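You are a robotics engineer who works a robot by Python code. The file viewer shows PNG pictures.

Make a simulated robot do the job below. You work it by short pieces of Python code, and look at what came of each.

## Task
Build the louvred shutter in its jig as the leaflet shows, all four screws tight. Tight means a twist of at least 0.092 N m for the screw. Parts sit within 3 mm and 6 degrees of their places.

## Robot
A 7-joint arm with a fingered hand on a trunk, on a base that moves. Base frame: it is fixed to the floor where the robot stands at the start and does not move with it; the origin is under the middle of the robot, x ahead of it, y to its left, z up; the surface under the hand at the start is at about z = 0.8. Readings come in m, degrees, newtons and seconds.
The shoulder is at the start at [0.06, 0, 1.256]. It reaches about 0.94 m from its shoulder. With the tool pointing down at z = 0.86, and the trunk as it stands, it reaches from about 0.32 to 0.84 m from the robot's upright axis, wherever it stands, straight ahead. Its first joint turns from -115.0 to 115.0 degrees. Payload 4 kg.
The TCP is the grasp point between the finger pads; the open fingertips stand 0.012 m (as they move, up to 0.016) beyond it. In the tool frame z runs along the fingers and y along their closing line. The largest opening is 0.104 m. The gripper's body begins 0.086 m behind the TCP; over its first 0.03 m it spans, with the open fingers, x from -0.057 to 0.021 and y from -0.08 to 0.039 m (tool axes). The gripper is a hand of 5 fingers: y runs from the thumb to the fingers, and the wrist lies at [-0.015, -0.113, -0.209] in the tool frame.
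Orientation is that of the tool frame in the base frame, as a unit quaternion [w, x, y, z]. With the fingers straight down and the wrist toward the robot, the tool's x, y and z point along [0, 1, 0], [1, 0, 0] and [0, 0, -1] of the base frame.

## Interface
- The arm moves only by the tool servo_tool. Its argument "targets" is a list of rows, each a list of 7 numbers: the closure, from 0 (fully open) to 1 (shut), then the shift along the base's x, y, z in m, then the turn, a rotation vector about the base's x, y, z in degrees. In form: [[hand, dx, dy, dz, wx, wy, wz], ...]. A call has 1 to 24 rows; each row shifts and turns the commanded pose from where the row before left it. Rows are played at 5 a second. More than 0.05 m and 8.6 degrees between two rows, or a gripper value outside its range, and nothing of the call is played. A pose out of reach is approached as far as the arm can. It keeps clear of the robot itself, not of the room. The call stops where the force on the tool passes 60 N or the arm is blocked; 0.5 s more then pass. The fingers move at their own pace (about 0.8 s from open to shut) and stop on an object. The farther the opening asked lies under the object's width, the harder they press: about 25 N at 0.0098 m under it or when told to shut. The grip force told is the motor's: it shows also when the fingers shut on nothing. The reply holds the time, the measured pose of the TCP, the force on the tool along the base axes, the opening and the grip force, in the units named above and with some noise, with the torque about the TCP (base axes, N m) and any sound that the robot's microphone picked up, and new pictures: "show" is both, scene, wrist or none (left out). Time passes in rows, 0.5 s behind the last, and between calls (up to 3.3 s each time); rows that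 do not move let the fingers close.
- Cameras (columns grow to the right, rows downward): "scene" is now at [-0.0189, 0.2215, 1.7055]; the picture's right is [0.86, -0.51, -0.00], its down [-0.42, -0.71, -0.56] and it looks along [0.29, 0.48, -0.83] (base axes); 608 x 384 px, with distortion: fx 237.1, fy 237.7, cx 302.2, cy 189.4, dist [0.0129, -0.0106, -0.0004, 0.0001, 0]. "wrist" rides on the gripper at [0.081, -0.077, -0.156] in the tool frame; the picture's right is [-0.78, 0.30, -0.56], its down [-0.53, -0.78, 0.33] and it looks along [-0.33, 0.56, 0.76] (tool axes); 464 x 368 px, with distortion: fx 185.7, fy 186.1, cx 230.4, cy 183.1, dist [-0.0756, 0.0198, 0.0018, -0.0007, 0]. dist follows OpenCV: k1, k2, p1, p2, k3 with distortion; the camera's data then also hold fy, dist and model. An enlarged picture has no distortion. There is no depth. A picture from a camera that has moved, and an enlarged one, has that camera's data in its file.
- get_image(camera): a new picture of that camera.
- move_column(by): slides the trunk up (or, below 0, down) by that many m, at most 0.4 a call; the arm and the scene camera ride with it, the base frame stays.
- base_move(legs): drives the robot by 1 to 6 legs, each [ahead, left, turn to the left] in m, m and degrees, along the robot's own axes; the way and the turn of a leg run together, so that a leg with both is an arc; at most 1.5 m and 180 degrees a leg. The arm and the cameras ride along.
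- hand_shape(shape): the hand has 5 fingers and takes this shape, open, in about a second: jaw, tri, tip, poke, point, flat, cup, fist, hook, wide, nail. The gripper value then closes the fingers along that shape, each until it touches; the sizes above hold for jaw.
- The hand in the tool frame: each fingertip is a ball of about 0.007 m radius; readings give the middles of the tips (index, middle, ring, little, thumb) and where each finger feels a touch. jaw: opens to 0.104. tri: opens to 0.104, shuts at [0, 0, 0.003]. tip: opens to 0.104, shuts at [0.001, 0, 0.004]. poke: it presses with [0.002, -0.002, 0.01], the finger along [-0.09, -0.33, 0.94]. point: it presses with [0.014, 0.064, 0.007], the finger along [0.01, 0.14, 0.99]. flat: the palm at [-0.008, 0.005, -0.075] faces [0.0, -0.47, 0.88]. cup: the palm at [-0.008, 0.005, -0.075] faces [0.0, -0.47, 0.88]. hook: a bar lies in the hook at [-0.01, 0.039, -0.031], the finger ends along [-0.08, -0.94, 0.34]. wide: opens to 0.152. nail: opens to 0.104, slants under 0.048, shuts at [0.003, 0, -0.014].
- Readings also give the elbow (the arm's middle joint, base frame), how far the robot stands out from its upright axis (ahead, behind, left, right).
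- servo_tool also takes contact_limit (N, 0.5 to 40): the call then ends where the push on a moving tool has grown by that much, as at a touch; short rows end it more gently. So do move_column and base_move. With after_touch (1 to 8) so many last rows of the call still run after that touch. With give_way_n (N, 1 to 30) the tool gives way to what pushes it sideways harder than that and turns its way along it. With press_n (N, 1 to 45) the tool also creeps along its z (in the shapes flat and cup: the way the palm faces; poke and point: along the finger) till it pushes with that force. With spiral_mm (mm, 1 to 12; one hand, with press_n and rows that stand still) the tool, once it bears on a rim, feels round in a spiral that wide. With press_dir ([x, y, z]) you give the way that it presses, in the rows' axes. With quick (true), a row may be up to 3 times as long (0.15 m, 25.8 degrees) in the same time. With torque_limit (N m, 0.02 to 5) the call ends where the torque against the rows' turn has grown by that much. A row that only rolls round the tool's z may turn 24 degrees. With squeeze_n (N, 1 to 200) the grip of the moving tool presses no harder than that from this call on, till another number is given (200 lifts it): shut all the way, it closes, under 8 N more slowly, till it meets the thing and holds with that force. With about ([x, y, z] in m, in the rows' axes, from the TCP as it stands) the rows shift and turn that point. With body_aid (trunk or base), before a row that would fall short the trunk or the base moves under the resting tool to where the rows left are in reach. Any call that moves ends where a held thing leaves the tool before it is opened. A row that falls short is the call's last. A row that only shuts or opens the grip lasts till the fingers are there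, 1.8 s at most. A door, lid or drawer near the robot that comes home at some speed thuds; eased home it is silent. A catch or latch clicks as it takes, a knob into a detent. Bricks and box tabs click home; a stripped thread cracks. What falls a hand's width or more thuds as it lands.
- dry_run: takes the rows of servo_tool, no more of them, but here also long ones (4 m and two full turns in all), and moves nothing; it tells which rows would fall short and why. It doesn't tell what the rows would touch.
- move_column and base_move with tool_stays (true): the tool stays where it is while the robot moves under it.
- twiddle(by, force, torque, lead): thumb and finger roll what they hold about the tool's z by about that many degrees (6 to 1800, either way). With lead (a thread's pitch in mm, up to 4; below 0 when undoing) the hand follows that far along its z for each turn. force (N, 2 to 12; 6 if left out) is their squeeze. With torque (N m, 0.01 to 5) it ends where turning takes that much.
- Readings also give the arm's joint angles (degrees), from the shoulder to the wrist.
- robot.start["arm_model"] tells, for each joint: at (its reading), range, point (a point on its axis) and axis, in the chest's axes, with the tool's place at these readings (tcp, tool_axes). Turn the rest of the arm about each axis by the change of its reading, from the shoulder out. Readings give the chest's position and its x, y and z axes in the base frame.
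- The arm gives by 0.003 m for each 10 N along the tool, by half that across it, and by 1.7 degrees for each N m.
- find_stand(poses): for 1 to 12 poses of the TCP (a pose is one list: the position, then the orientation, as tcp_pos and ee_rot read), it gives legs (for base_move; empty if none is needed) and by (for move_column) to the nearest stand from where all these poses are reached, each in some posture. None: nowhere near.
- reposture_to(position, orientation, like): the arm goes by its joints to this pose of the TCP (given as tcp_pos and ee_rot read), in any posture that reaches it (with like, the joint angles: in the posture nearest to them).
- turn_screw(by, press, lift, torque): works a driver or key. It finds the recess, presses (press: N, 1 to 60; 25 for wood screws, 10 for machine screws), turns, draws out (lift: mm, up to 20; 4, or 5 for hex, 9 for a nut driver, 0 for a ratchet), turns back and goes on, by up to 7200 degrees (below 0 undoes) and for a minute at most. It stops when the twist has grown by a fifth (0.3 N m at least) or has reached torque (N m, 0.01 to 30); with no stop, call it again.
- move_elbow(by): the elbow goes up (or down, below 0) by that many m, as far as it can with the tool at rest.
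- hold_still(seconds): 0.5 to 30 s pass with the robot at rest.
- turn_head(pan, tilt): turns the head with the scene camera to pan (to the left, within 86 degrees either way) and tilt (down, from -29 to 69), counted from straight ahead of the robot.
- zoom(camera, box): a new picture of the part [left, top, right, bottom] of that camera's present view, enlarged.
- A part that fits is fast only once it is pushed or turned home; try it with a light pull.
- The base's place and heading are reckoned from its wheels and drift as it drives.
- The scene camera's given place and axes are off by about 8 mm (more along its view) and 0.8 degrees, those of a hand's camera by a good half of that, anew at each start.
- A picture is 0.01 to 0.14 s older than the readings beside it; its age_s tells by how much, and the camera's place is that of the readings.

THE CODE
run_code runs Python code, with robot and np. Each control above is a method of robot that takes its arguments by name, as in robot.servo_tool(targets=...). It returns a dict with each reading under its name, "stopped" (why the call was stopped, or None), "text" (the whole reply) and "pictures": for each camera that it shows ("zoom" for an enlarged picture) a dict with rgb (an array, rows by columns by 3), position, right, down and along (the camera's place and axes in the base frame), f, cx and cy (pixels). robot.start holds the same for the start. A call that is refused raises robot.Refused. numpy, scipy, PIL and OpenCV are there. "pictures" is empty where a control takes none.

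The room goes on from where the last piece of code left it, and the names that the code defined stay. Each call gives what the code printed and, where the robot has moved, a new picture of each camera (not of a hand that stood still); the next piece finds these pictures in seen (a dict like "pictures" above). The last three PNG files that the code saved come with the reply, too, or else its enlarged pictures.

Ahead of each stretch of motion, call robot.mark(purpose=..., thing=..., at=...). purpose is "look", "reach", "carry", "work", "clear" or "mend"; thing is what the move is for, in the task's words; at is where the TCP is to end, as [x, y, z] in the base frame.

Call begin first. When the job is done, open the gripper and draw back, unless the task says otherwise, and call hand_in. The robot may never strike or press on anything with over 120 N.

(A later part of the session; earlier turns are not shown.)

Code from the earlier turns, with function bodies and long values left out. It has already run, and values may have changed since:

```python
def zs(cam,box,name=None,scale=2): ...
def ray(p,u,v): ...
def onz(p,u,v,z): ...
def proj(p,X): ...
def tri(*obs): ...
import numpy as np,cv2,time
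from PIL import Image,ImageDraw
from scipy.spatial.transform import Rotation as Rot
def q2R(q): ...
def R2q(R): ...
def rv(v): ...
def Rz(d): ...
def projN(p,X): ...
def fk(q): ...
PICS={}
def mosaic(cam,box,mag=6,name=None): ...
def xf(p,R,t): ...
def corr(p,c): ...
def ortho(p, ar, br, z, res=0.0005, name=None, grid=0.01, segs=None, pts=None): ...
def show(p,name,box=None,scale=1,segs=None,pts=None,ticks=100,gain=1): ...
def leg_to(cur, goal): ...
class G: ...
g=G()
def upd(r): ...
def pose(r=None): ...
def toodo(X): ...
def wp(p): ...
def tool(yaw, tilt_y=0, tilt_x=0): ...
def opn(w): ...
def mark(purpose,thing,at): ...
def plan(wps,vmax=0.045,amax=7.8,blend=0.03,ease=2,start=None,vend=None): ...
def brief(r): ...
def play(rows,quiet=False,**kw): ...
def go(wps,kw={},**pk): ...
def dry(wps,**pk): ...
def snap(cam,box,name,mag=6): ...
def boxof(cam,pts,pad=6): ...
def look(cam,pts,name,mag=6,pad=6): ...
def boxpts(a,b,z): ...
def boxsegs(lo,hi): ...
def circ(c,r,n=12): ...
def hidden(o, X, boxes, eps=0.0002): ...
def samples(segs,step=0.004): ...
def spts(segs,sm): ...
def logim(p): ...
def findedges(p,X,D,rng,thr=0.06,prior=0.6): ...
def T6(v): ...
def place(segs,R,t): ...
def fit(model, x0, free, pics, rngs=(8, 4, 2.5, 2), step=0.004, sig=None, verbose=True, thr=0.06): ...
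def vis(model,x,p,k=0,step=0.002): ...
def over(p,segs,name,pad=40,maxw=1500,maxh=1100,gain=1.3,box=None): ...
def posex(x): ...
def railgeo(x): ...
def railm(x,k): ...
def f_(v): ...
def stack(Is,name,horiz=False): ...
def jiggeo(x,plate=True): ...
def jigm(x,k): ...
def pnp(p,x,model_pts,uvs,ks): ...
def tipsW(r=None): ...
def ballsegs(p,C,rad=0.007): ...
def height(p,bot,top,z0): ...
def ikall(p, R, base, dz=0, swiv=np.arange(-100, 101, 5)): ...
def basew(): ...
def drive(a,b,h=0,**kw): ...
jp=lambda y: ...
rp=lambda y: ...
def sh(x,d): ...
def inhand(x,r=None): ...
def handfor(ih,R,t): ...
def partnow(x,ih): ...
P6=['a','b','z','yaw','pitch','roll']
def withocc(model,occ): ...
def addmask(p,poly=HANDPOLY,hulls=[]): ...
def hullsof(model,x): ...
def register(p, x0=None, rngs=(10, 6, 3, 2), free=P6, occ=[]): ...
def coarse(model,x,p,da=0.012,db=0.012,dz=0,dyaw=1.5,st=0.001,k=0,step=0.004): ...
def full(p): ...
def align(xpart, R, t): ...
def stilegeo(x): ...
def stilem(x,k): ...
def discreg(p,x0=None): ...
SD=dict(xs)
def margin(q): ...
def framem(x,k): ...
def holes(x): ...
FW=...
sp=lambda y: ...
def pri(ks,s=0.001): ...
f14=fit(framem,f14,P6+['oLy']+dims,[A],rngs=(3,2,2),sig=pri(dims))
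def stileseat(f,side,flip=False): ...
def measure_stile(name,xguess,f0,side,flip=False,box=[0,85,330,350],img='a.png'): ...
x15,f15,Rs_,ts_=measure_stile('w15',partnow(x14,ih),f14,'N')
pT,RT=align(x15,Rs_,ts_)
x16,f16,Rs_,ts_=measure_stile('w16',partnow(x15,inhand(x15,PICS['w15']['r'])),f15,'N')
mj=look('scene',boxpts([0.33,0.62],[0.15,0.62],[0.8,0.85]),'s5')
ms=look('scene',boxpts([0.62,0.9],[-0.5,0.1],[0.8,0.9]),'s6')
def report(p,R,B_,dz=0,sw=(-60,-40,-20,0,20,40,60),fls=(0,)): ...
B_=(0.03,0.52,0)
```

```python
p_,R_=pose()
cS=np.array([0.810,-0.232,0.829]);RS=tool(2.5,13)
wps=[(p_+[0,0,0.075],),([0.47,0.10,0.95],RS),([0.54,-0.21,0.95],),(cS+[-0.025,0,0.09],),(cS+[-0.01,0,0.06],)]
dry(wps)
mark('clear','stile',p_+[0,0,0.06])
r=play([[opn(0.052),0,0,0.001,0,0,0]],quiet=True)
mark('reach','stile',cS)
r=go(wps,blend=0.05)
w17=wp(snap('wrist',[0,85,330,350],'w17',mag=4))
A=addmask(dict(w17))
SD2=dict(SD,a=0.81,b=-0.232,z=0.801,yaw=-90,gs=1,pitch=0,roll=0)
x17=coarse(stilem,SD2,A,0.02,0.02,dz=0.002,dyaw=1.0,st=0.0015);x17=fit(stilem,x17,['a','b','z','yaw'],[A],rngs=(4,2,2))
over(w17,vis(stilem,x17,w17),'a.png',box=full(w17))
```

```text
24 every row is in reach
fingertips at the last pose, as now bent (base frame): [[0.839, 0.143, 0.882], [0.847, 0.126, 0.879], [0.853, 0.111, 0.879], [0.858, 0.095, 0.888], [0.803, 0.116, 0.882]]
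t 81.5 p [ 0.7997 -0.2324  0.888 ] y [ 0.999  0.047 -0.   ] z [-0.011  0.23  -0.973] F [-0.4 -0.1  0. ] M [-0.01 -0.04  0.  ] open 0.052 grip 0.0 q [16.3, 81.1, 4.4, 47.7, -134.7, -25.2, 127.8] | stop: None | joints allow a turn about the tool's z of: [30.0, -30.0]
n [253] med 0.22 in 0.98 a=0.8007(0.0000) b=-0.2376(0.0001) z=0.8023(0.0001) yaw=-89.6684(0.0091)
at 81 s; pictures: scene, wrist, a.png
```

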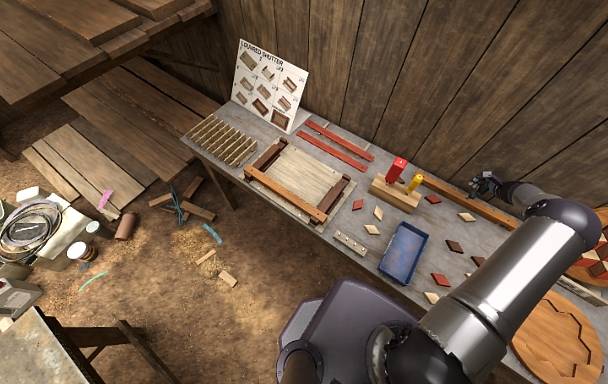

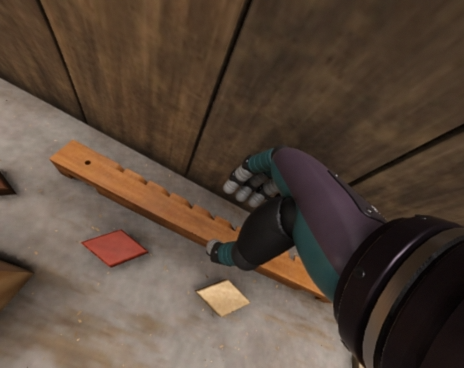

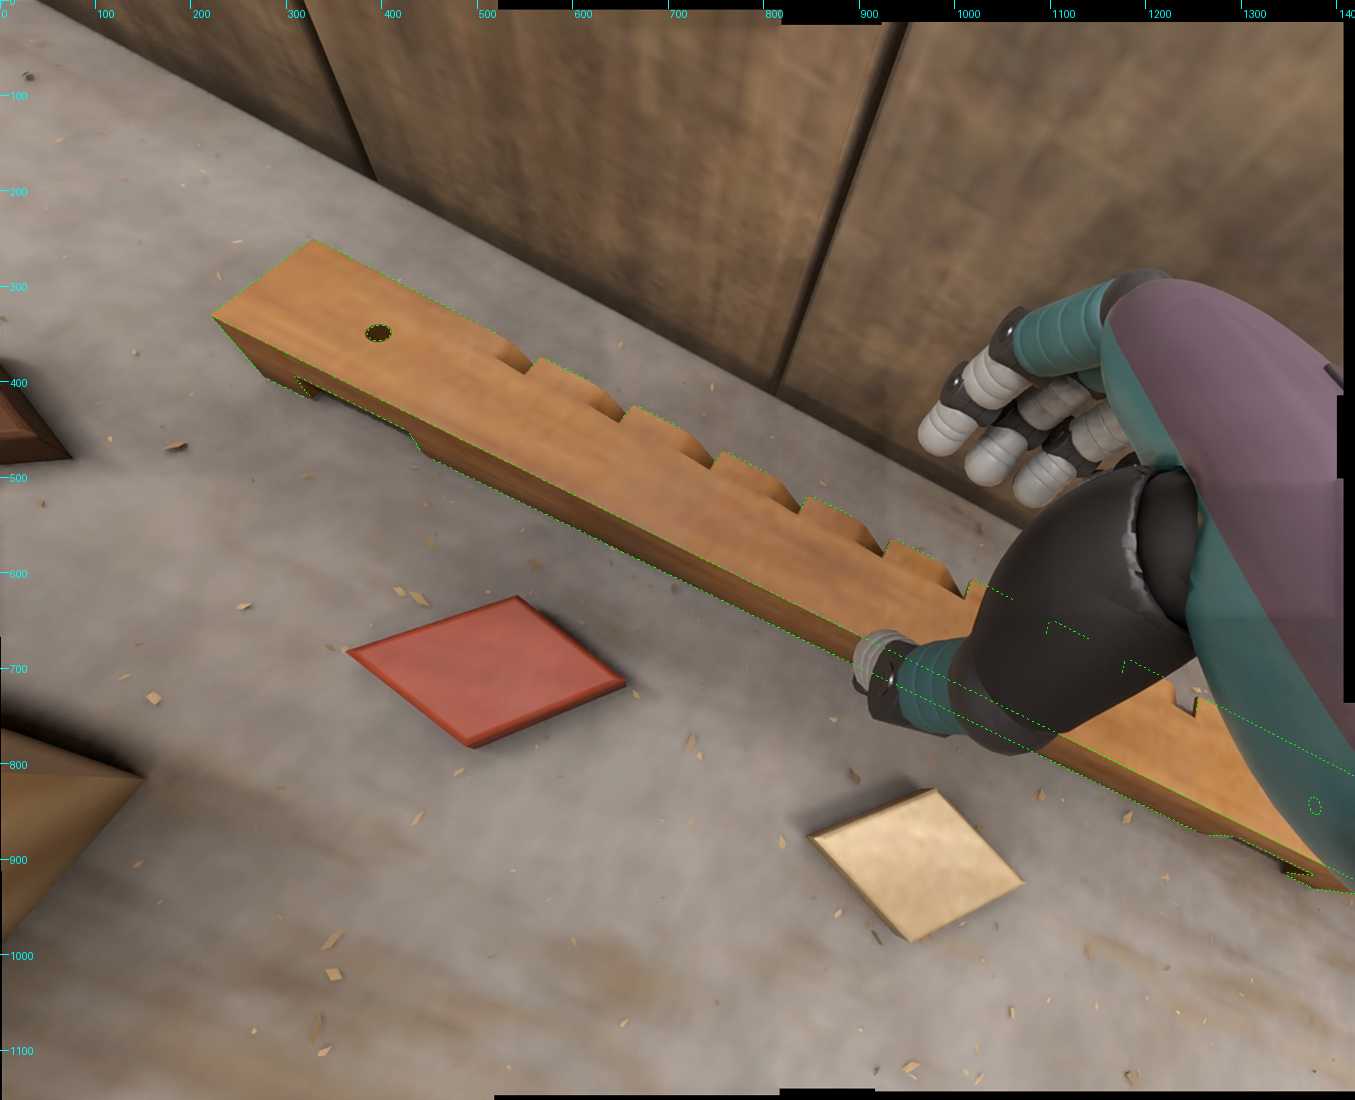

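```python
print('bench edge',onz(w17,775/0.955,395/0.955,0.802))
cS=np.array([x17['a'],x17['b']+0.005,0.8285]);RS=tool(x17['yaw']+90+2.7,13)
mark('reach','stile',cS)
rows=plan([(cS+[0,0,0.035],RS,opn(0.050))],vmax=0.015,ease=1);play(rows,quiet=True)
r=play(plan([(cS,)],start=(cS+[0,0,0.035],RS),vmax=0.005,ease=0),contact_limit=5)
if not r['stopped']:
    r=play([[1,0,0,0,0,0,0]])
    p_,R_=pose()
    wps=[(p_+[-0.004,-0.003,0.05],),(p_+[-0.02,-0.008,0.235],),([0.56,-0.24,1.065],),([0.49,-0.24,0.96],)]
    dry(wps)
```

```text
bench edge [ 0.8658 -0.1667  0.802 ]
t 84.8 p [ 0.7996 -0.2334  0.8283] y [0.999 0.047 0.003] z [-0.008  0.229 -0.973] F [0.7 0.2 0.4] M [-0.   -0.01  0.01] open 0.0505 grip 0.0 q [16.0, 90.0, 4.1, 39.9, -132.4, -24.8, 125.2] | stop: None | joints allow a turn about the tool's z of: [30.0, -30.0]
t 86.6 p [ 0.7997 -0.2335  0.8284] y [0.999 0.05  0.001] z [-0.01   0.228 -0.974] F [1.1 0.4 1.2] M [-0.01  0.04  0.13] open 0.0277 grip 24.8 q [16.1, 90.1, 4.2, 39.7, -132.5, -25.0, 125.0] | stop: None | mean force: [0.35, -0.04, 0.03] ; touch: [[0.0061, 0.0164, 0.0029], [-0.0117, 0.0155, 0.004], [-0.0271, 0.0147, 0.0012], [-0.0424, 0.014, -0.0123], [-0.0002, -0.019, 0.0029]] ; joints allow a turn about the tool's z of: [30.0, -30.0]
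15 every row is in reach
fingertips at the last pose, as now bent (base frame): [[0.562, 0.004, 0.959], [0.569, -0.011, 0.954], [0.577, -0.026, 0.953], [0.584, -0.042, 0.962], [0.526, -0.022, 0.957]]
at 87 s; pictures: scene, wrist
```

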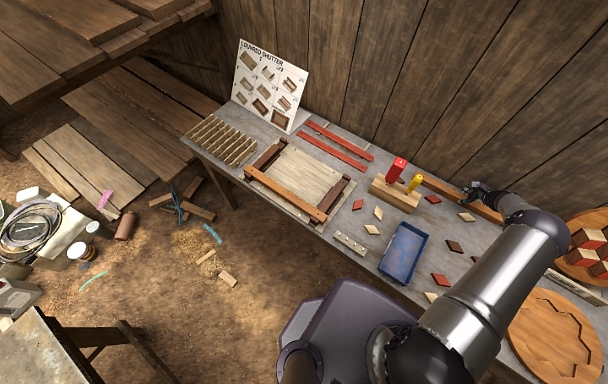

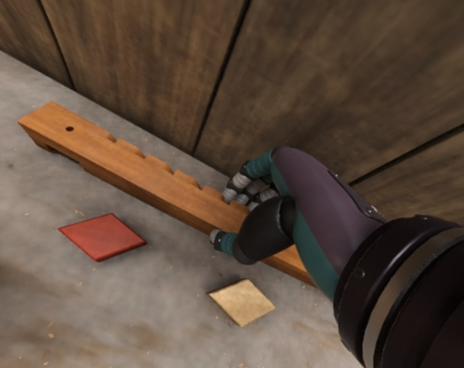

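```python
wps=[(p_+[-0.004,0,0.05],),(p_+[-0.02,0,0.235],),([0.57,-0.24,1.063],),([0.495,-0.27,0.96],)]
mark('carry','stile',[0.571,0.383,0.84])
r=go(wps,blend=0.04,vmax=0.04)
w18=wp(snap('wrist',[0,85,330,330],'w18',mag=3))
show(w18,'a.png',scale=1.2)
```

```text
t 90.7 p [ 0.4967 -0.2729  0.9589] y [0.999 0.047 0.003] z [-0.008  0.229 -0.973] F [-0.3  0.3 -3.1] M [ 0.    0.   -0.03] open 0.0261 grip 24.6 q [74.7, 62.9, 48.8, 117.0, -126.3, 6.3, 75.0] | stop: None | touch: [[0.0062, 0.0176, 0.0041], [-0.0105, 0.0162, 0.0031], [-0.0277, 0.0134, 0.0011], [-0.0417, 0.0128, -0.0135], [0.0004, -0.0197, 0.0029]] ; joints allow a turn about the tool's z of: [240.0, -310.0]
at 91 s; pictures: scene, wrist, a.png
```

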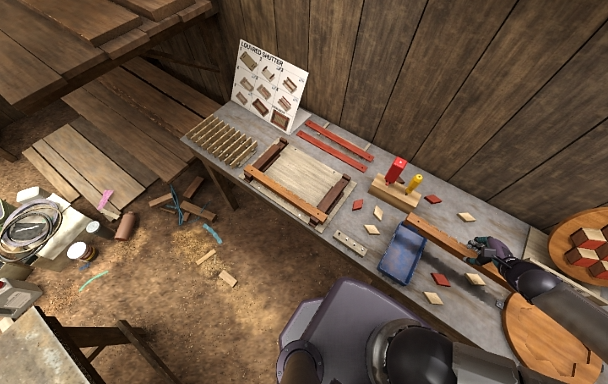

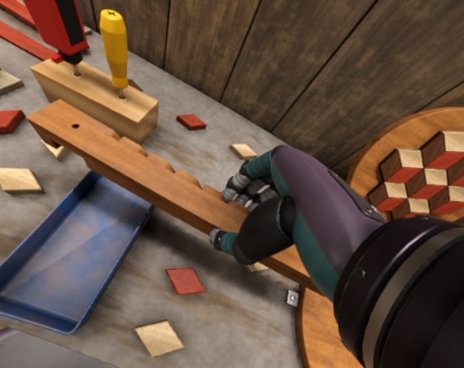

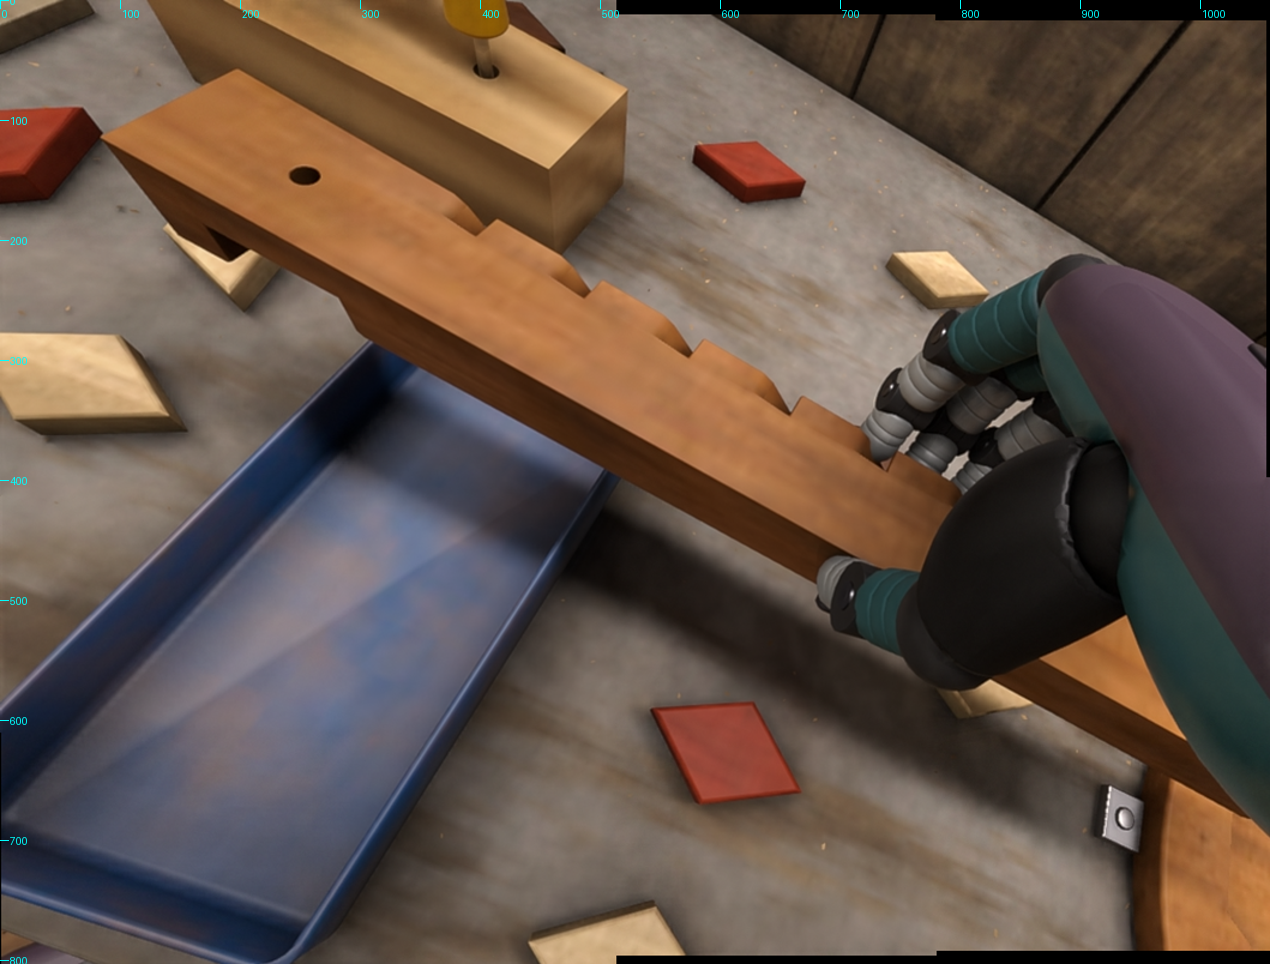

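```python
fl0=look('scene',boxpts([-0.15,0.15],[0.5,0.95],[0.0]),'fl0',pad=3)
ortho(fl0,[-0.2,0.2],[0.45,1.0],0.005,0.001,'a.png',0.05)
mark('carry','stile',[0.571,0.383,0.84])
r=drive(0.03,0.31,0)
fl1=look('scene',boxpts([-0.15,0.15],[0.5,0.95],[0.0]),'fl1',pad=3)
ortho(fl1,[-0.2,0.2],[0.45,1.0],0.005,0.001,'b.png',0.05)
stack([Image.open('a.png'),Image.open('b.png')],'c.png',True)
```

```text
t 93.3 p [0.4968 0.1885 0.9586] y [0.999 0.033 0.005] z [-0.002  0.223 -0.975] F [ 0.5  1.4 -3.1] M [0.01 0.   0.  ] open 0.0261 grip 25.1 q [75.1, 63.3, 49.5, 117.3, -126.8, 7.2, 74.9] | stop: None | touch: [[0.0066, 0.0177, 0.004], [-0.0104, 0.0158, 0.0045], [-0.027, 0.0142, 0.0016], [-0.042, 0.0126, -0.0116], [-0.0006, -0.0176, 0.0033]]
leg [ 0.003  0.457 -0.2  ] took 2.5999999999999943 base [ 0.0309  0.3185 -0.5   ]
at 93 s; pictures: scene, wrist, a.png, b.png, c.png
```

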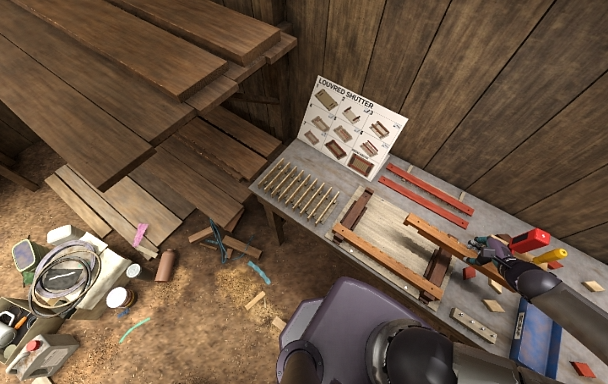

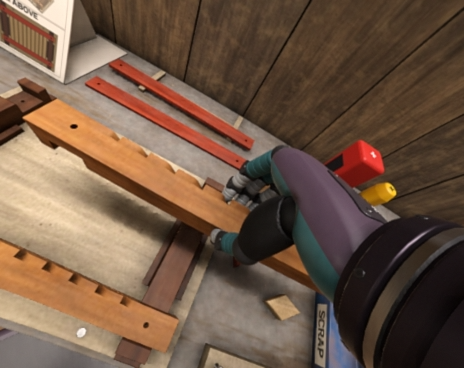

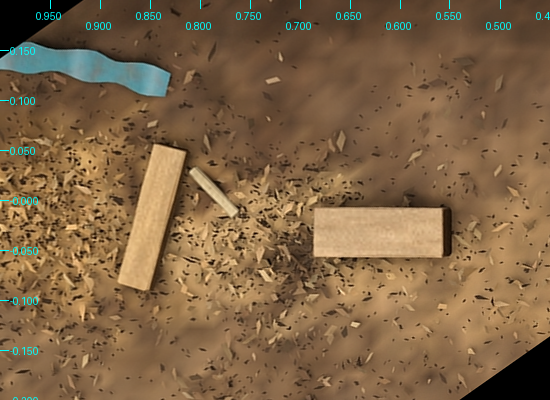

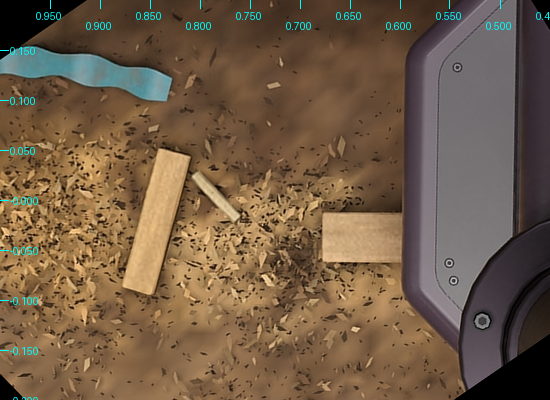

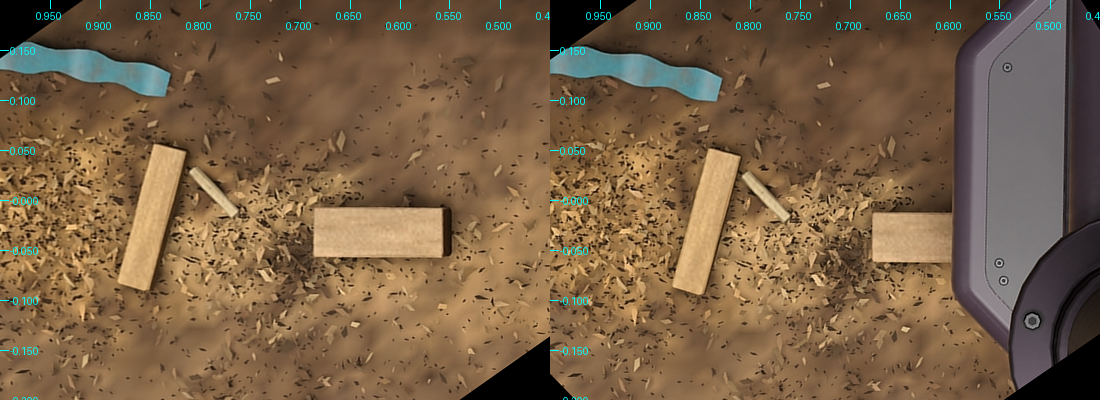

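```python
mark('carry','stile',[0.571,0.383,0.84])
r=drive(0.03,0.545,0)
w19=wp(snap('wrist',[0,60,330,368],'w19',mag=4))
sp2=lambda y:[[-y['L']/2,-y['W']/2,y['H']],[-y['L']/2,y['W']/2,y['H']],[-y['c'],0,y['H']],[-y['L']/2,-y['W']/2,0]]
w18=wp(PICS['w18'])
x18=pnp(w18,dict(SD2,a=0.496,b=-0.278,z=0.93),sp2,np.array([(101,137),(238,68),(304,175),(167,232)])/1.2,['a','b','z','yaw','pitch'])
x18=fit(stilem,x18,P6,[addmask(dict(w18))],rngs=(4,2,2));ih=inhand(x18,PICS['w18']['r'])
x19=fit(stilem,partnow(x18,ih),P6,[addmask(dict(w19))],rngs=(6,3,2));ih=inhand(x19)
A=addmask(dict(w19),hulls=hullsof(stilem,x19))
FW=dict(f14,**{k:FW[k] for k in P6});FW['oN']=1
f19=coarse(framem,FW,A,0.015,0.015,dz=0.002,dyaw=1.0,st=0.0015,step=0.008);f19=fit(framem,f19,P6,[A],rngs=(4,2,2))
over(w19,vis(stilem,x19,w19)+vis(framem,f19,w19),'a.png',box=full(w19),gain=1.2)
p_,R_=pose();print(g.last['joint angles'])
for yw in(0,-20,-45,-90,-135,-178): print('turn',yw,end=' ');report([0.50,0.385,0.93],tool(yw,13),basew(),sw=(30,40,50,60,70),fls=(1,))
```

```text
t 95.4 p [0.4963 0.4172 0.9591] y [0.999 0.048 0.003] z [-0.008  0.225 -0.974] F [ 0.   0.  -2.9] M [-0.    0.02  0.02] open 0.0261 grip 25.3 q [75.1, 63.3, 49.4, 117.2, -126.7, 7.1, 74.9] | stop: None | touch: [[0.0065, 0.0167, 0.0039], [-0.0111, 0.0159, 0.0042], [-0.028, 0.0141, 0.0011], [-0.0415, 0.0126, -0.0126], [-0.0009, -0.0191, 0.0034]]
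leg [-0.002  0.226  0.5  ] took 2.1000000000000085 base [0.0237 0.5428 0.2   ]
pnp [-1.4 -0.7 -2.2 -0.   0.6  2.6  3.3 -2. ]
n [182] med 0.18 in 0.84 a=0.4956(0.0002) b=-0.2762(0.0002) z=0.9312(0.0006) yaw=-92.0811(0.0587) pitch=-0.1285(0.1550) roll=-0.0599(0.0984)
n [208] med 0.16 in 0.96 a=0.4962(0.0001) b=0.4134(0.0001) z=0.9315(0.0003) yaw=-91.3207(0.0332) pitch=0.1863(0.0859) roll=-0.0032(0.0638)
n [766] med 0.55 in 0.7 a=0.4741(0.0000) b=0.3796(0.0000) z=0.8126(0.0001) yaw=-0.2245(0.0103) pitch=0.3106(0.0292) roll=-0.0978(0.0324)
[75.1, 63.3, 49.4, 117.2, -126.7, 7.1, 74.9]
turn 0 D 0.394  |30 q2=60 q5=-62 q6=-7 q7=17 |40 q2=65 q5=14 q6=-3 q7=-65 |50 q2=71 q5=66 q6=-9 q7=-123 |60 q2=77 q5=72 q6=-17 q7=-135 |70 q2=84 q5=73 q6=-25 q7=-142
turn -20 D 0.361  |30 q2=58 q5=2 q6=-21 q7=-27 |40 q2=64 q5=18 q6=-22 q7=-50 |50 q2=70 q5=30 q6=-26 q7=-69 |60 q2=77 q5=38 q6=-31 q7=-84 |70 q2=84 q5=42 q6=-36 q7=-95
turn -45 D 0.341  |30 q2=58 q5=28 q6=-39 q7=-23 |40 q2=63 q5=31 q6=-44 q7=-35 |50 q2=69 q5=33 q6=-49 q7=-45 |60 q2=76 q5=34 q6=-53 q7=-54 |70 q2=84 q5=34 q6=-58 q7=-62
turn -90 D 0.380  |30 q2=59 q5=72 q6=-59 q7=-7 |40 q2=64 q5=68 q6=-67 q7=-10 |50 q2=70 q5=63 q6=-75 q7=-14 |60 q2=77 q5=59 q6=-82 q7=-18 |70 q2=84 q5=54 q6=-89 q7=-23
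turn -135 D 0.472  |30 q2=64 q5=109 q6=-73 q7=3 |40 q2=68 q5=101 q6=-80 q7=5 |50 q2=73 q5=95 q6=-87 q7=6 |60 q2=79 q5=88 q6=-95 q7=6 |70 q2=86 q5=81 q6=-102 q7=6
turn -178 D 0.551  |30 q2=70 q5=135 q6=-84 q7=18 |40 q2=73 q5=127 q6=-89 q7=23 |50 q2=78 q5=119 q6=-94 q7=26 |60 q2=83 q5=111 q6=-99 q7=29 |70 q2=88 q5=104 q6=-105 q7=31
at 95 s; pictures: scene, wrist, a.png
```

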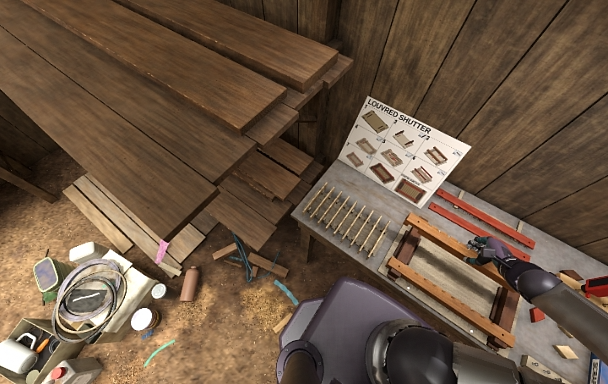

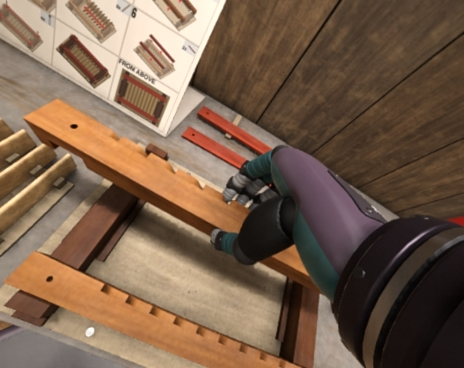

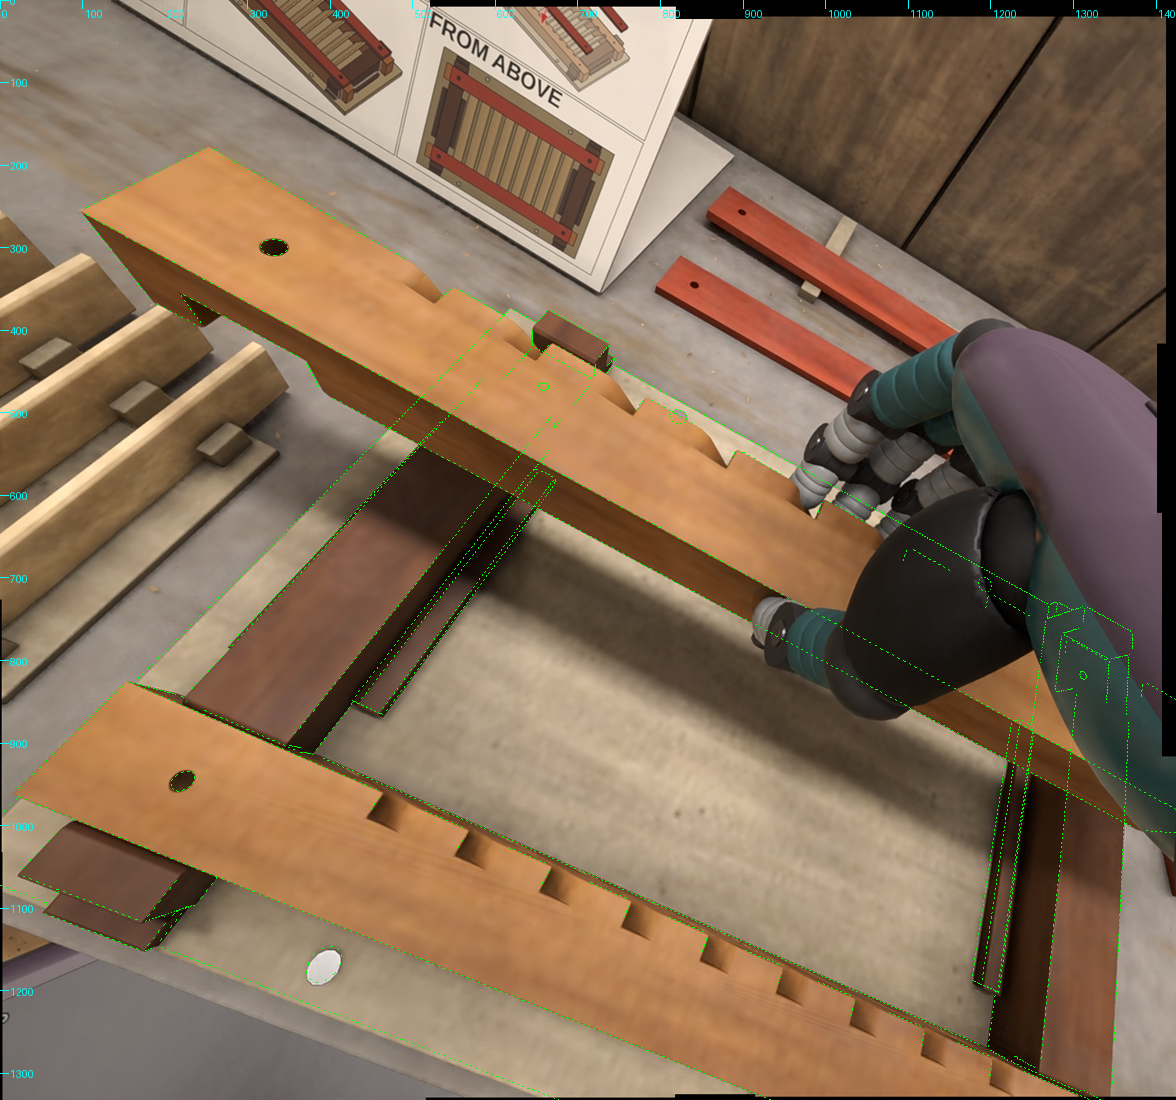

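```python
def fkw(q):
    p,R,pts=fk(q);B_=basew();Rb=Rz(B_[2]);o=np.array([B_[0],B_[1],g.last['chest position'][2]])
    return Rb@p+o,Rb@R,pts@Rb.T+o
def sim(q1,ih=None,half=0.211,n=9):
    q0=np.array(g.last['joint angles'])
    for s in np.linspace(0,1,n):
        p,R,pts=fkw(q0+(np.array(q1)-q0)*s)
        e=[(p+R@(ih[1]+ih[0]@[k*half,0,0])).round(3) for k in(-1,1)] if ih else ''
        print(round(s,2),p.round(3),e)
def qfor(p,R,sw,fl):
    o,D=ikall(p,R,basew(),g.last['chest position'][2]-1.2556,swiv=[sw]);return [q for s,f,q,E in o if f==fl][0]
pA=np.array([0.50,0.385,0.96]);RA=Rz(-6)@R_
for sw in(40,44,48):
    qA=qfor(pA,RA,sw,1);print(sw,qA.round(0));sim(qA,ih,n=6)
```

```text
40 [ 74.  61.  45. 114.  37.  -5. -84.]
0.0 [0.491 0.418 0.96 ] [array([0.496, 0.625, 0.934]), array([0.486, 0.204, 0.932])]
0.2 [0.484 0.426 0.96 ] [array([0.483, 0.634, 0.942]), array([0.483, 0.212, 0.922])]
0.4 [0.488 0.428 0.964] [array([0.487, 0.637, 0.954]), array([0.487, 0.216, 0.919])]
0.6 [0.497 0.421 0.968] [array([0.503, 0.63 , 0.958]), array([0.491, 0.209, 0.922])]
0.8 [0.503 0.405 0.967] [array([0.52 , 0.612, 0.951]), array([0.488, 0.192, 0.928])]
1.0 [0.5   0.386 0.96 ] [array([0.526, 0.591, 0.934]), array([0.473, 0.173, 0.931])]
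44 [  76.   63.   49.  114.   56.   -8. -105.]
0.0 [0.491 0.418 0.96 ] [array([0.496, 0.625, 0.934]), array([0.486, 0.204, 0.932])]
0.2 [0.486 0.429 0.963] [array([0.484, 0.637, 0.948]), array([0.487, 0.216, 0.922])]
0.4 [0.495 0.432 0.971] [array([0.494, 0.641, 0.964]), array([0.497, 0.221, 0.921])]
0.6 [0.507 0.421 0.975] [array([0.516, 0.63 , 0.967]), array([0.502, 0.21 , 0.927])]
0.8 [0.511 0.402 0.971] [array([0.532, 0.609, 0.954]), array([0.493, 0.189, 0.932])]
1.0 [0.5   0.386 0.96 ] [array([0.526, 0.591, 0.934]), array([0.473, 0.173, 0.931])]
48 [  79.   66.   52.  114.   65.  -10. -115.]
0.0 [0.491 0.418 0.96 ] [array([0.496, 0.625, 0.934]), array([0.486, 0.204, 0.932])]
0.2 [0.489 0.432 0.966] [array([0.486, 0.641, 0.954]), array([0.492, 0.22 , 0.922])]
0.4 [0.502 0.435 0.976] [array([0.502, 0.644, 0.973]), array([0.506, 0.225, 0.924])]
0.6 [0.517 0.42  0.981] [array([0.529, 0.629, 0.975]), array([0.511, 0.209, 0.932])]
0.8 [0.518 0.398 0.974] [array([0.543, 0.604, 0.956]), array([0.497, 0.185, 0.937])]
1.0 [0.5   0.386 0.96 ] [array([0.526, 0.591, 0.934]), array([0.473, 0.173, 0.931])]
at 95 s; pictures: none, as the robot has not moved
```

```python
def repost(p,R,like):
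    r=upd(robot.reposture_to(position=[float(v) for v in toodo(p)],orientation=[float(v) for v in R2q(g.Rw.T@R)],like=[float(v) for v in like]));brief(r);return r
Rs_,ts_=stileseat(f19,'F');pT,RT=handfor(ih,Rs_,ts_);print(pT,RT)
mark('carry','stile',pT)
r=repost(pA,RA,qfor(pA,RA,44,1))
wps=[(np.array([0.50,0.385,0.94]),Rz(-90)@R_),(np.array([0.515,0.384,0.925]),Rz(-160)@R_),(pT+[0,0,0.055],RT)]
dry(wps)
```

```text
[0.5739 0.3751 0.8396] [[ 0.07   -0.9975  0.0073]
 [-0.9723 -0.0699 -0.223 ]
 [ 0.223   0.0085 -0.9748]]
Traceback (most recent call last):
  File "code63", line 5, in <module>
    r=repost(pA,RA,qfor(pA,RA,44,1))
  File "code63", line 2, in repost
    r=upd(robot.reposture_to(position=[float(v) for v in toodo(p)],orientation=[float(v) for v in R2q(g.Rw.T@R)],like=[float(v) for v in like]));brief(r);return r
          ~~~~~~~~~~~~~~~~~~^^^^^^^^^^^^^^^^^^^^^^^^^^^^^^^^^^^^^^^^^^^^^^^^^^^^^^^^^^^^^^^^^^^^^^^^^^^^^^^^^^^^^^^^^^^^^^^^^^^^^^^^^^^^^^^^^^^
Refused: it found no way there; nothing moved
at 95 s; pictures: scene, wrist
```

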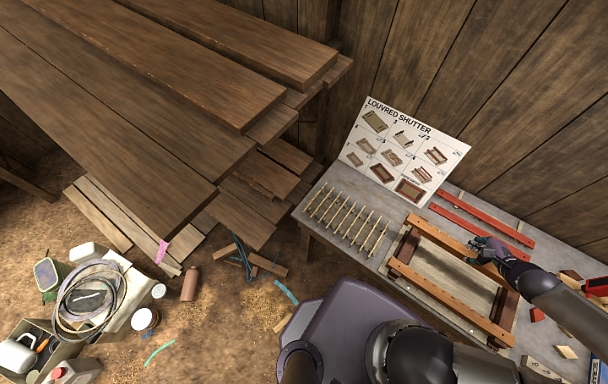

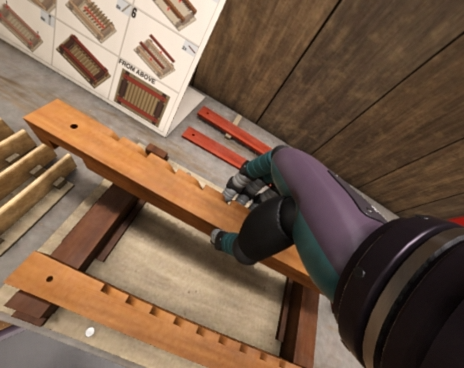

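```python
p_,R_=pose()
wps=[(np.array([0.50,0.385,0.95]),Rz(-30)@R_),(np.array([0.50,0.385,0.94]),Rz(-90)@R_),(np.array([0.515,0.384,0.925]),Rz(-160)@R_),(pT+[0,0,0.055],RT),(pT,)]
dry(wps)
wpc=[(np.array([0.50,0.385,0.95]),Rz(30)@R_),(np.array([0.50,0.385,0.94]),Rz(90)@R_),(np.array([0.515,0.384,0.925]),Rz(160)@R_),(pT+[0,0,0.055],RT),(pT,)]
dry(wpc)
for yw in(-15,-25):
    RA=Rz(yw)@R_;qA=qfor(pA+[0,0,0.01],RA,44,1);print(yw,qA.round(0));sim(qA,ih,n=6)
```

```text
18 would fall short: row 13, 14, 15, 16, 17, 18 (row 13: joint 6, 7 at its end (1 is at the shoulder); short by 0.002 m and 10.0 degrees; another posture of the arm reaches the last pose; with body_aid the robot looks for a place from which the rows are in reach)
fingertips at the last pose, as now bent (base frame): [[0.348, 0.566, 0.838], [0.34, 0.582, 0.834], [0.333, 0.598, 0.833], [0.326, 0.612, 0.843], [0.384, 0.593, 0.837]]
19 every row is in reach
fingertips at the last pose, as now bent (base frame): [[0.348, 0.566, 0.837], [0.34, 0.582, 0.833], [0.333, 0.598, 0.832], [0.326, 0.612, 0.842], [0.384, 0.593, 0.836]]
-15 [ 76.  62.  50. 118.  40. -15. -79.]
0.0 [0.491 0.418 0.96 ] [array([0.496, 0.625, 0.934]), array([0.486, 0.204, 0.932])]
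0.2 [0.488 0.438 0.969] [array([0.489, 0.647, 0.961]), array([0.487, 0.227, 0.921])]
0.4 [0.5   0.445 0.983] [array([0.507, 0.654, 0.987]), array([0.497, 0.237, 0.923])]
0.6 [0.516 0.433 0.991] [array([0.539, 0.641, 0.995]), array([0.498, 0.225, 0.931])]
0.8 [0.519 0.408 0.986] [array([0.563, 0.612, 0.978]), array([0.479, 0.2  , 0.939])]
1.0 [0.5   0.386 0.97 ] [array([0.558, 0.585, 0.944]), array([0.44 , 0.18 , 0.941])]
-25 [ 74.  61.  50. 121.  34. -24. -64.]
0.0 [0.491 0.418 0.96 ] [array([0.496, 0.625, 0.934]), array([0.486, 0.204, 0.932])]
0.2 [0.49  0.45  0.974] [array([0.492, 0.659, 0.976]), array([0.489, 0.241, 0.917])]
0.4 [0.507 0.462 0.994] [array([0.52 , 0.67 , 1.013]), array([0.499, 0.259, 0.919])]
0.6 [0.527 0.448 1.004] [array([0.566, 0.652, 1.024]), array([0.497, 0.247, 0.928])]
0.8 [0.53  0.415 0.995] [array([0.6  , 0.612, 0.999]), array([0.466, 0.217, 0.936])]
1.0 [0.5   0.386 0.97 ] [array([0.592, 0.572, 0.944]), array([0.405, 0.193, 0.941])]
at 95 s; pictures: scene, wrist
```

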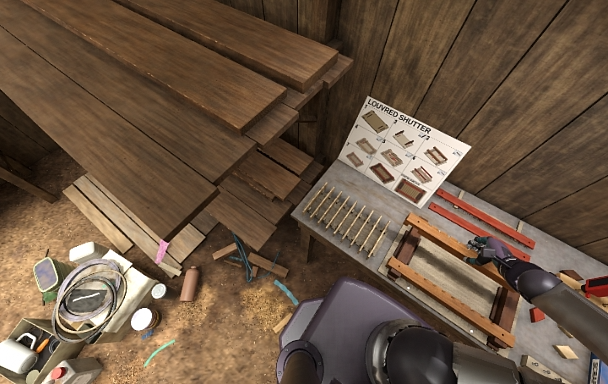

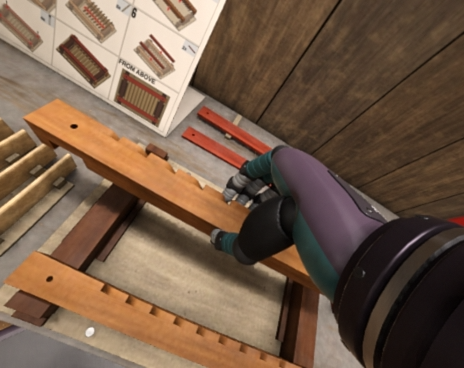

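```python
mark('carry','stile',pT)
r=go(wpc[:-1],blend=0.02)
x20,f20,Rs_,ts_=measure_stile('w20',partnow(x19,ih),f19,'F',box=[0,50,330,350])
```

```text
t 101.8 p [0.5738 0.3779 0.8948] y [-0.998 -0.063  0.014] z [ 0.    -0.222 -0.975] F [-0.  -0.5 -2.1] M [-0.03  0.    0.04] open 0.0246 grip 25.3 q [-12.5, 88.6, -52.6, 53.8, -146.5, -87.9, -25.0] | stop: None | touch: [[0.0062, 0.0176, 0.0034], [-0.0115, 0.0151, 0.0036], [-0.0271, 0.0148, 0.0018], [-0.0418, 0.0142, -0.0117], [-0.0008, -0.0187, 0.0023]] ; joints allow a turn about the tool's z of: [360.0, -150.0]
n [100] med 0.55 in 0.73 a=0.5734(0.0003) b=0.3822(0.0002) z=0.8643(0.0008) yaw=89.5389(0.0831) pitch=0.9636(0.2210) roll=0.5556(0.1556)
n [716] med 0.38 in 0.78 a=0.4713(0.0000) b=0.3800(0.0001) z=0.8145(0.0001) yaw=-0.2536(0.0117) pitch=0.1857(0.0309) roll=0.0035(0.0406)
n [713] med 0.31 in 0.79 a=0.4713(0.0000) b=0.3799(0.0001) z=0.8145(0.0001) yaw=-0.2640(0.0107) pitch=0.2157(0.0262) roll=0.0542(0.0341) oLa=0.0001(0.0001) oLb=0.0003(0.0002) oRa=0.0010(0.0001) oRb=-0.0010(0.0001)
end 1 offset mm [ 3.7  2.9 47. ]
end -1 offset mm [ 1.5  3.  53.3]
at 102 s; pictures: scene, wrist, a.png
```

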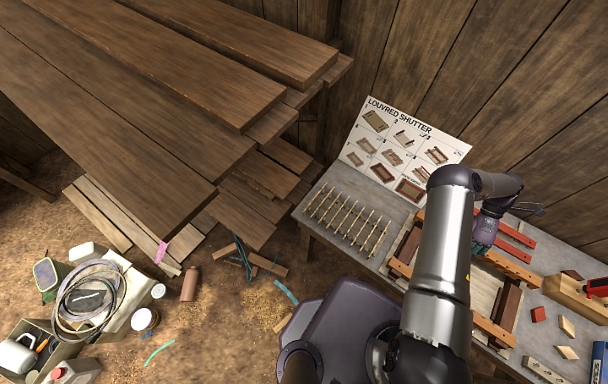

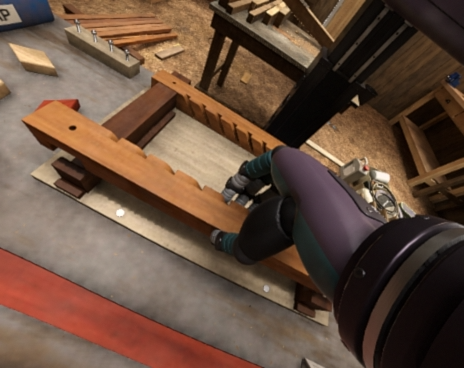

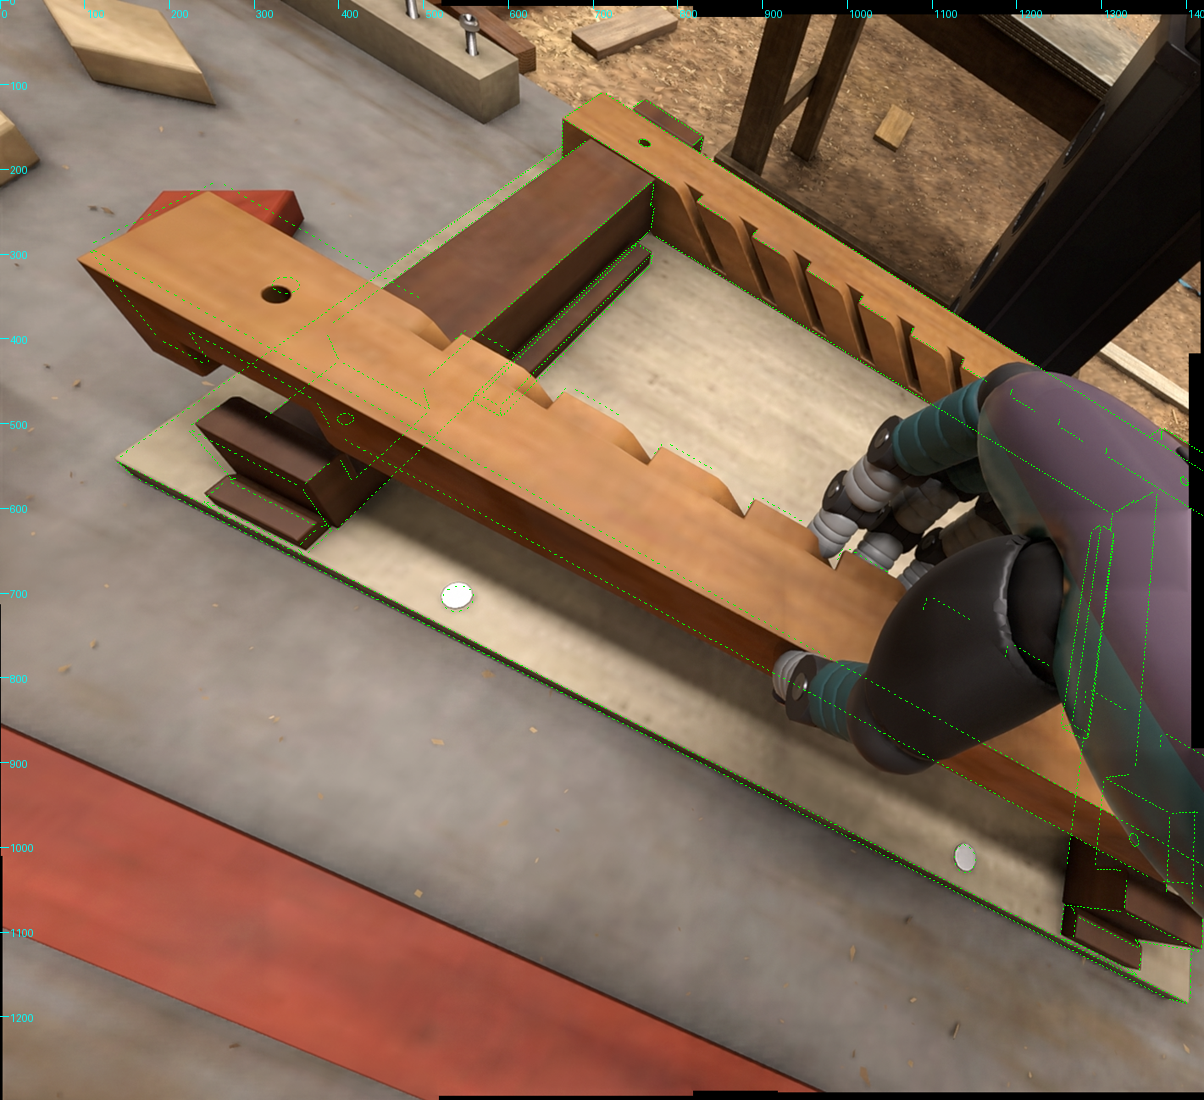

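```python
src11=r'''
def camT(p): return np.stack([p['right'],p['down'],p['along']],1),p['position']
def carry(x,p0,p1):
    R0,t0=camT(p0);R1,t1=camT(p1);R,t=posex(x);dR=R1@R0.T;R=dR@R;t=t1+dR@(t-t0)
    y,pi,ro=Rot.from_matrix(R).as_euler('ZYX',degrees=True);return dict(x,a=t[0],b=t[1],z=t[2],yaw=y,pitch=pi,roll=ro)
def robust(model,x,p,dyaw=1.5,d=0.003,pitches=(-1,0,1),free=None,k=0):
    best=None
    for pi in pitches:
        y=coarse(model,dict(x,pitch=x['pitch']+pi),p,d,d,dz=0.002,dyaw=dyaw,st=0.001)
        y=fit(model,y,free or P6,[p],rngs=(4,2.5,2),verbose=False);sm,E,n=g.obs[0]
        segs,boxes,R,t=model(y,0);X,D=spts(segs,sm);e=((projN(p,X@R.T+t)-E)*n).sum(1);sc=np.exp(-(e/0.5)**2).sum()
        if best is None or sc>best[0]: best=(sc,y)
    return fit(model,best[1],free or P6,[p],rngs=(2,))
def measure_stile(name,xguess,f0,side,flip=False,box=[0,85,330,350],img='a.png',pprev=None,new=True):
    w=wp(snap('wrist',box,name,mag=4) if new else PICS[name])
    if pprev is not None: xguess=carry(xguess,wp(PICS[pprev]),w)
    x=robust(stilem,xguess,addmask(dict(w)))
    A=addmask(dict(w),hulls=hullsof(stilem,x))
    f=coarse(framem,f0,A,0.005,0.005,dz=0.002,dyaw=0,step=0.008);f=fit(framem,f,P6,[A],rngs=(4,2))
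    d=['oLa','oLb','oRa','oRb'];f=fit(framem,f,P6+d,[A],rngs=(2,2),sig=pri(d))
    Rs,ts=stileseat(f,side,flip);R,t=posex(x)
    for s in(1,-1): print('end',s,'offset mm',(1000*(R@[s*SD['c'],0,0]+t-(Rs@[s*SD['c'],0,0]+ts))).round(1))
    over(w,vis(stilem,x,w)+vis(framem,f,w),img,box=full(w),gain=1.2)
    return x,f,Rs,ts
'''
exec(src11)
x20,f20,Rs_,ts_=measure_stile('w20',x19,f20,'F',pprev='w19',new=False)
gz=snap('wrist',[170,75,280,160],'gz1',mag=6);show(gz,'b.png',scale=1.8,gain=1.6,ticks=50)
```

```text
n [208] med 0.19 in 0.96 a=0.5755(0.0001) b=0.3830(0.0001) z=0.8667(0.0003) yaw=89.9374(0.0334) pitch=-0.0140(0.0874) roll=0.8035(0.0689)
n [721] med 0.5 in 0.77 a=0.4713(0.0000) b=0.3801(0.0001) z=0.8144(0.0001) yaw=-0.2114(0.0121) pitch=-0.0001(0.0320) roll=-0.2254(0.0393)
n [735] med 0.31 in 0.76 a=0.4713(0.0000) b=0.3794(0.0001) z=0.8147(0.0001) yaw=-0.2582(0.0106) pitch=0.1309(0.0286) roll=0.0238(0.0336) oLa=0.0002(0.0001) oLb=0.0006(0.0002) oRa=0.0009(0.0001) oRb=-0.0003(0.0001)
end 1 offset mm [ 4.5  3.7 52.2]
end -1 offset mm [ 4.9  3.7 52.2]
at 102 s; pictures: a.png, b.png
```

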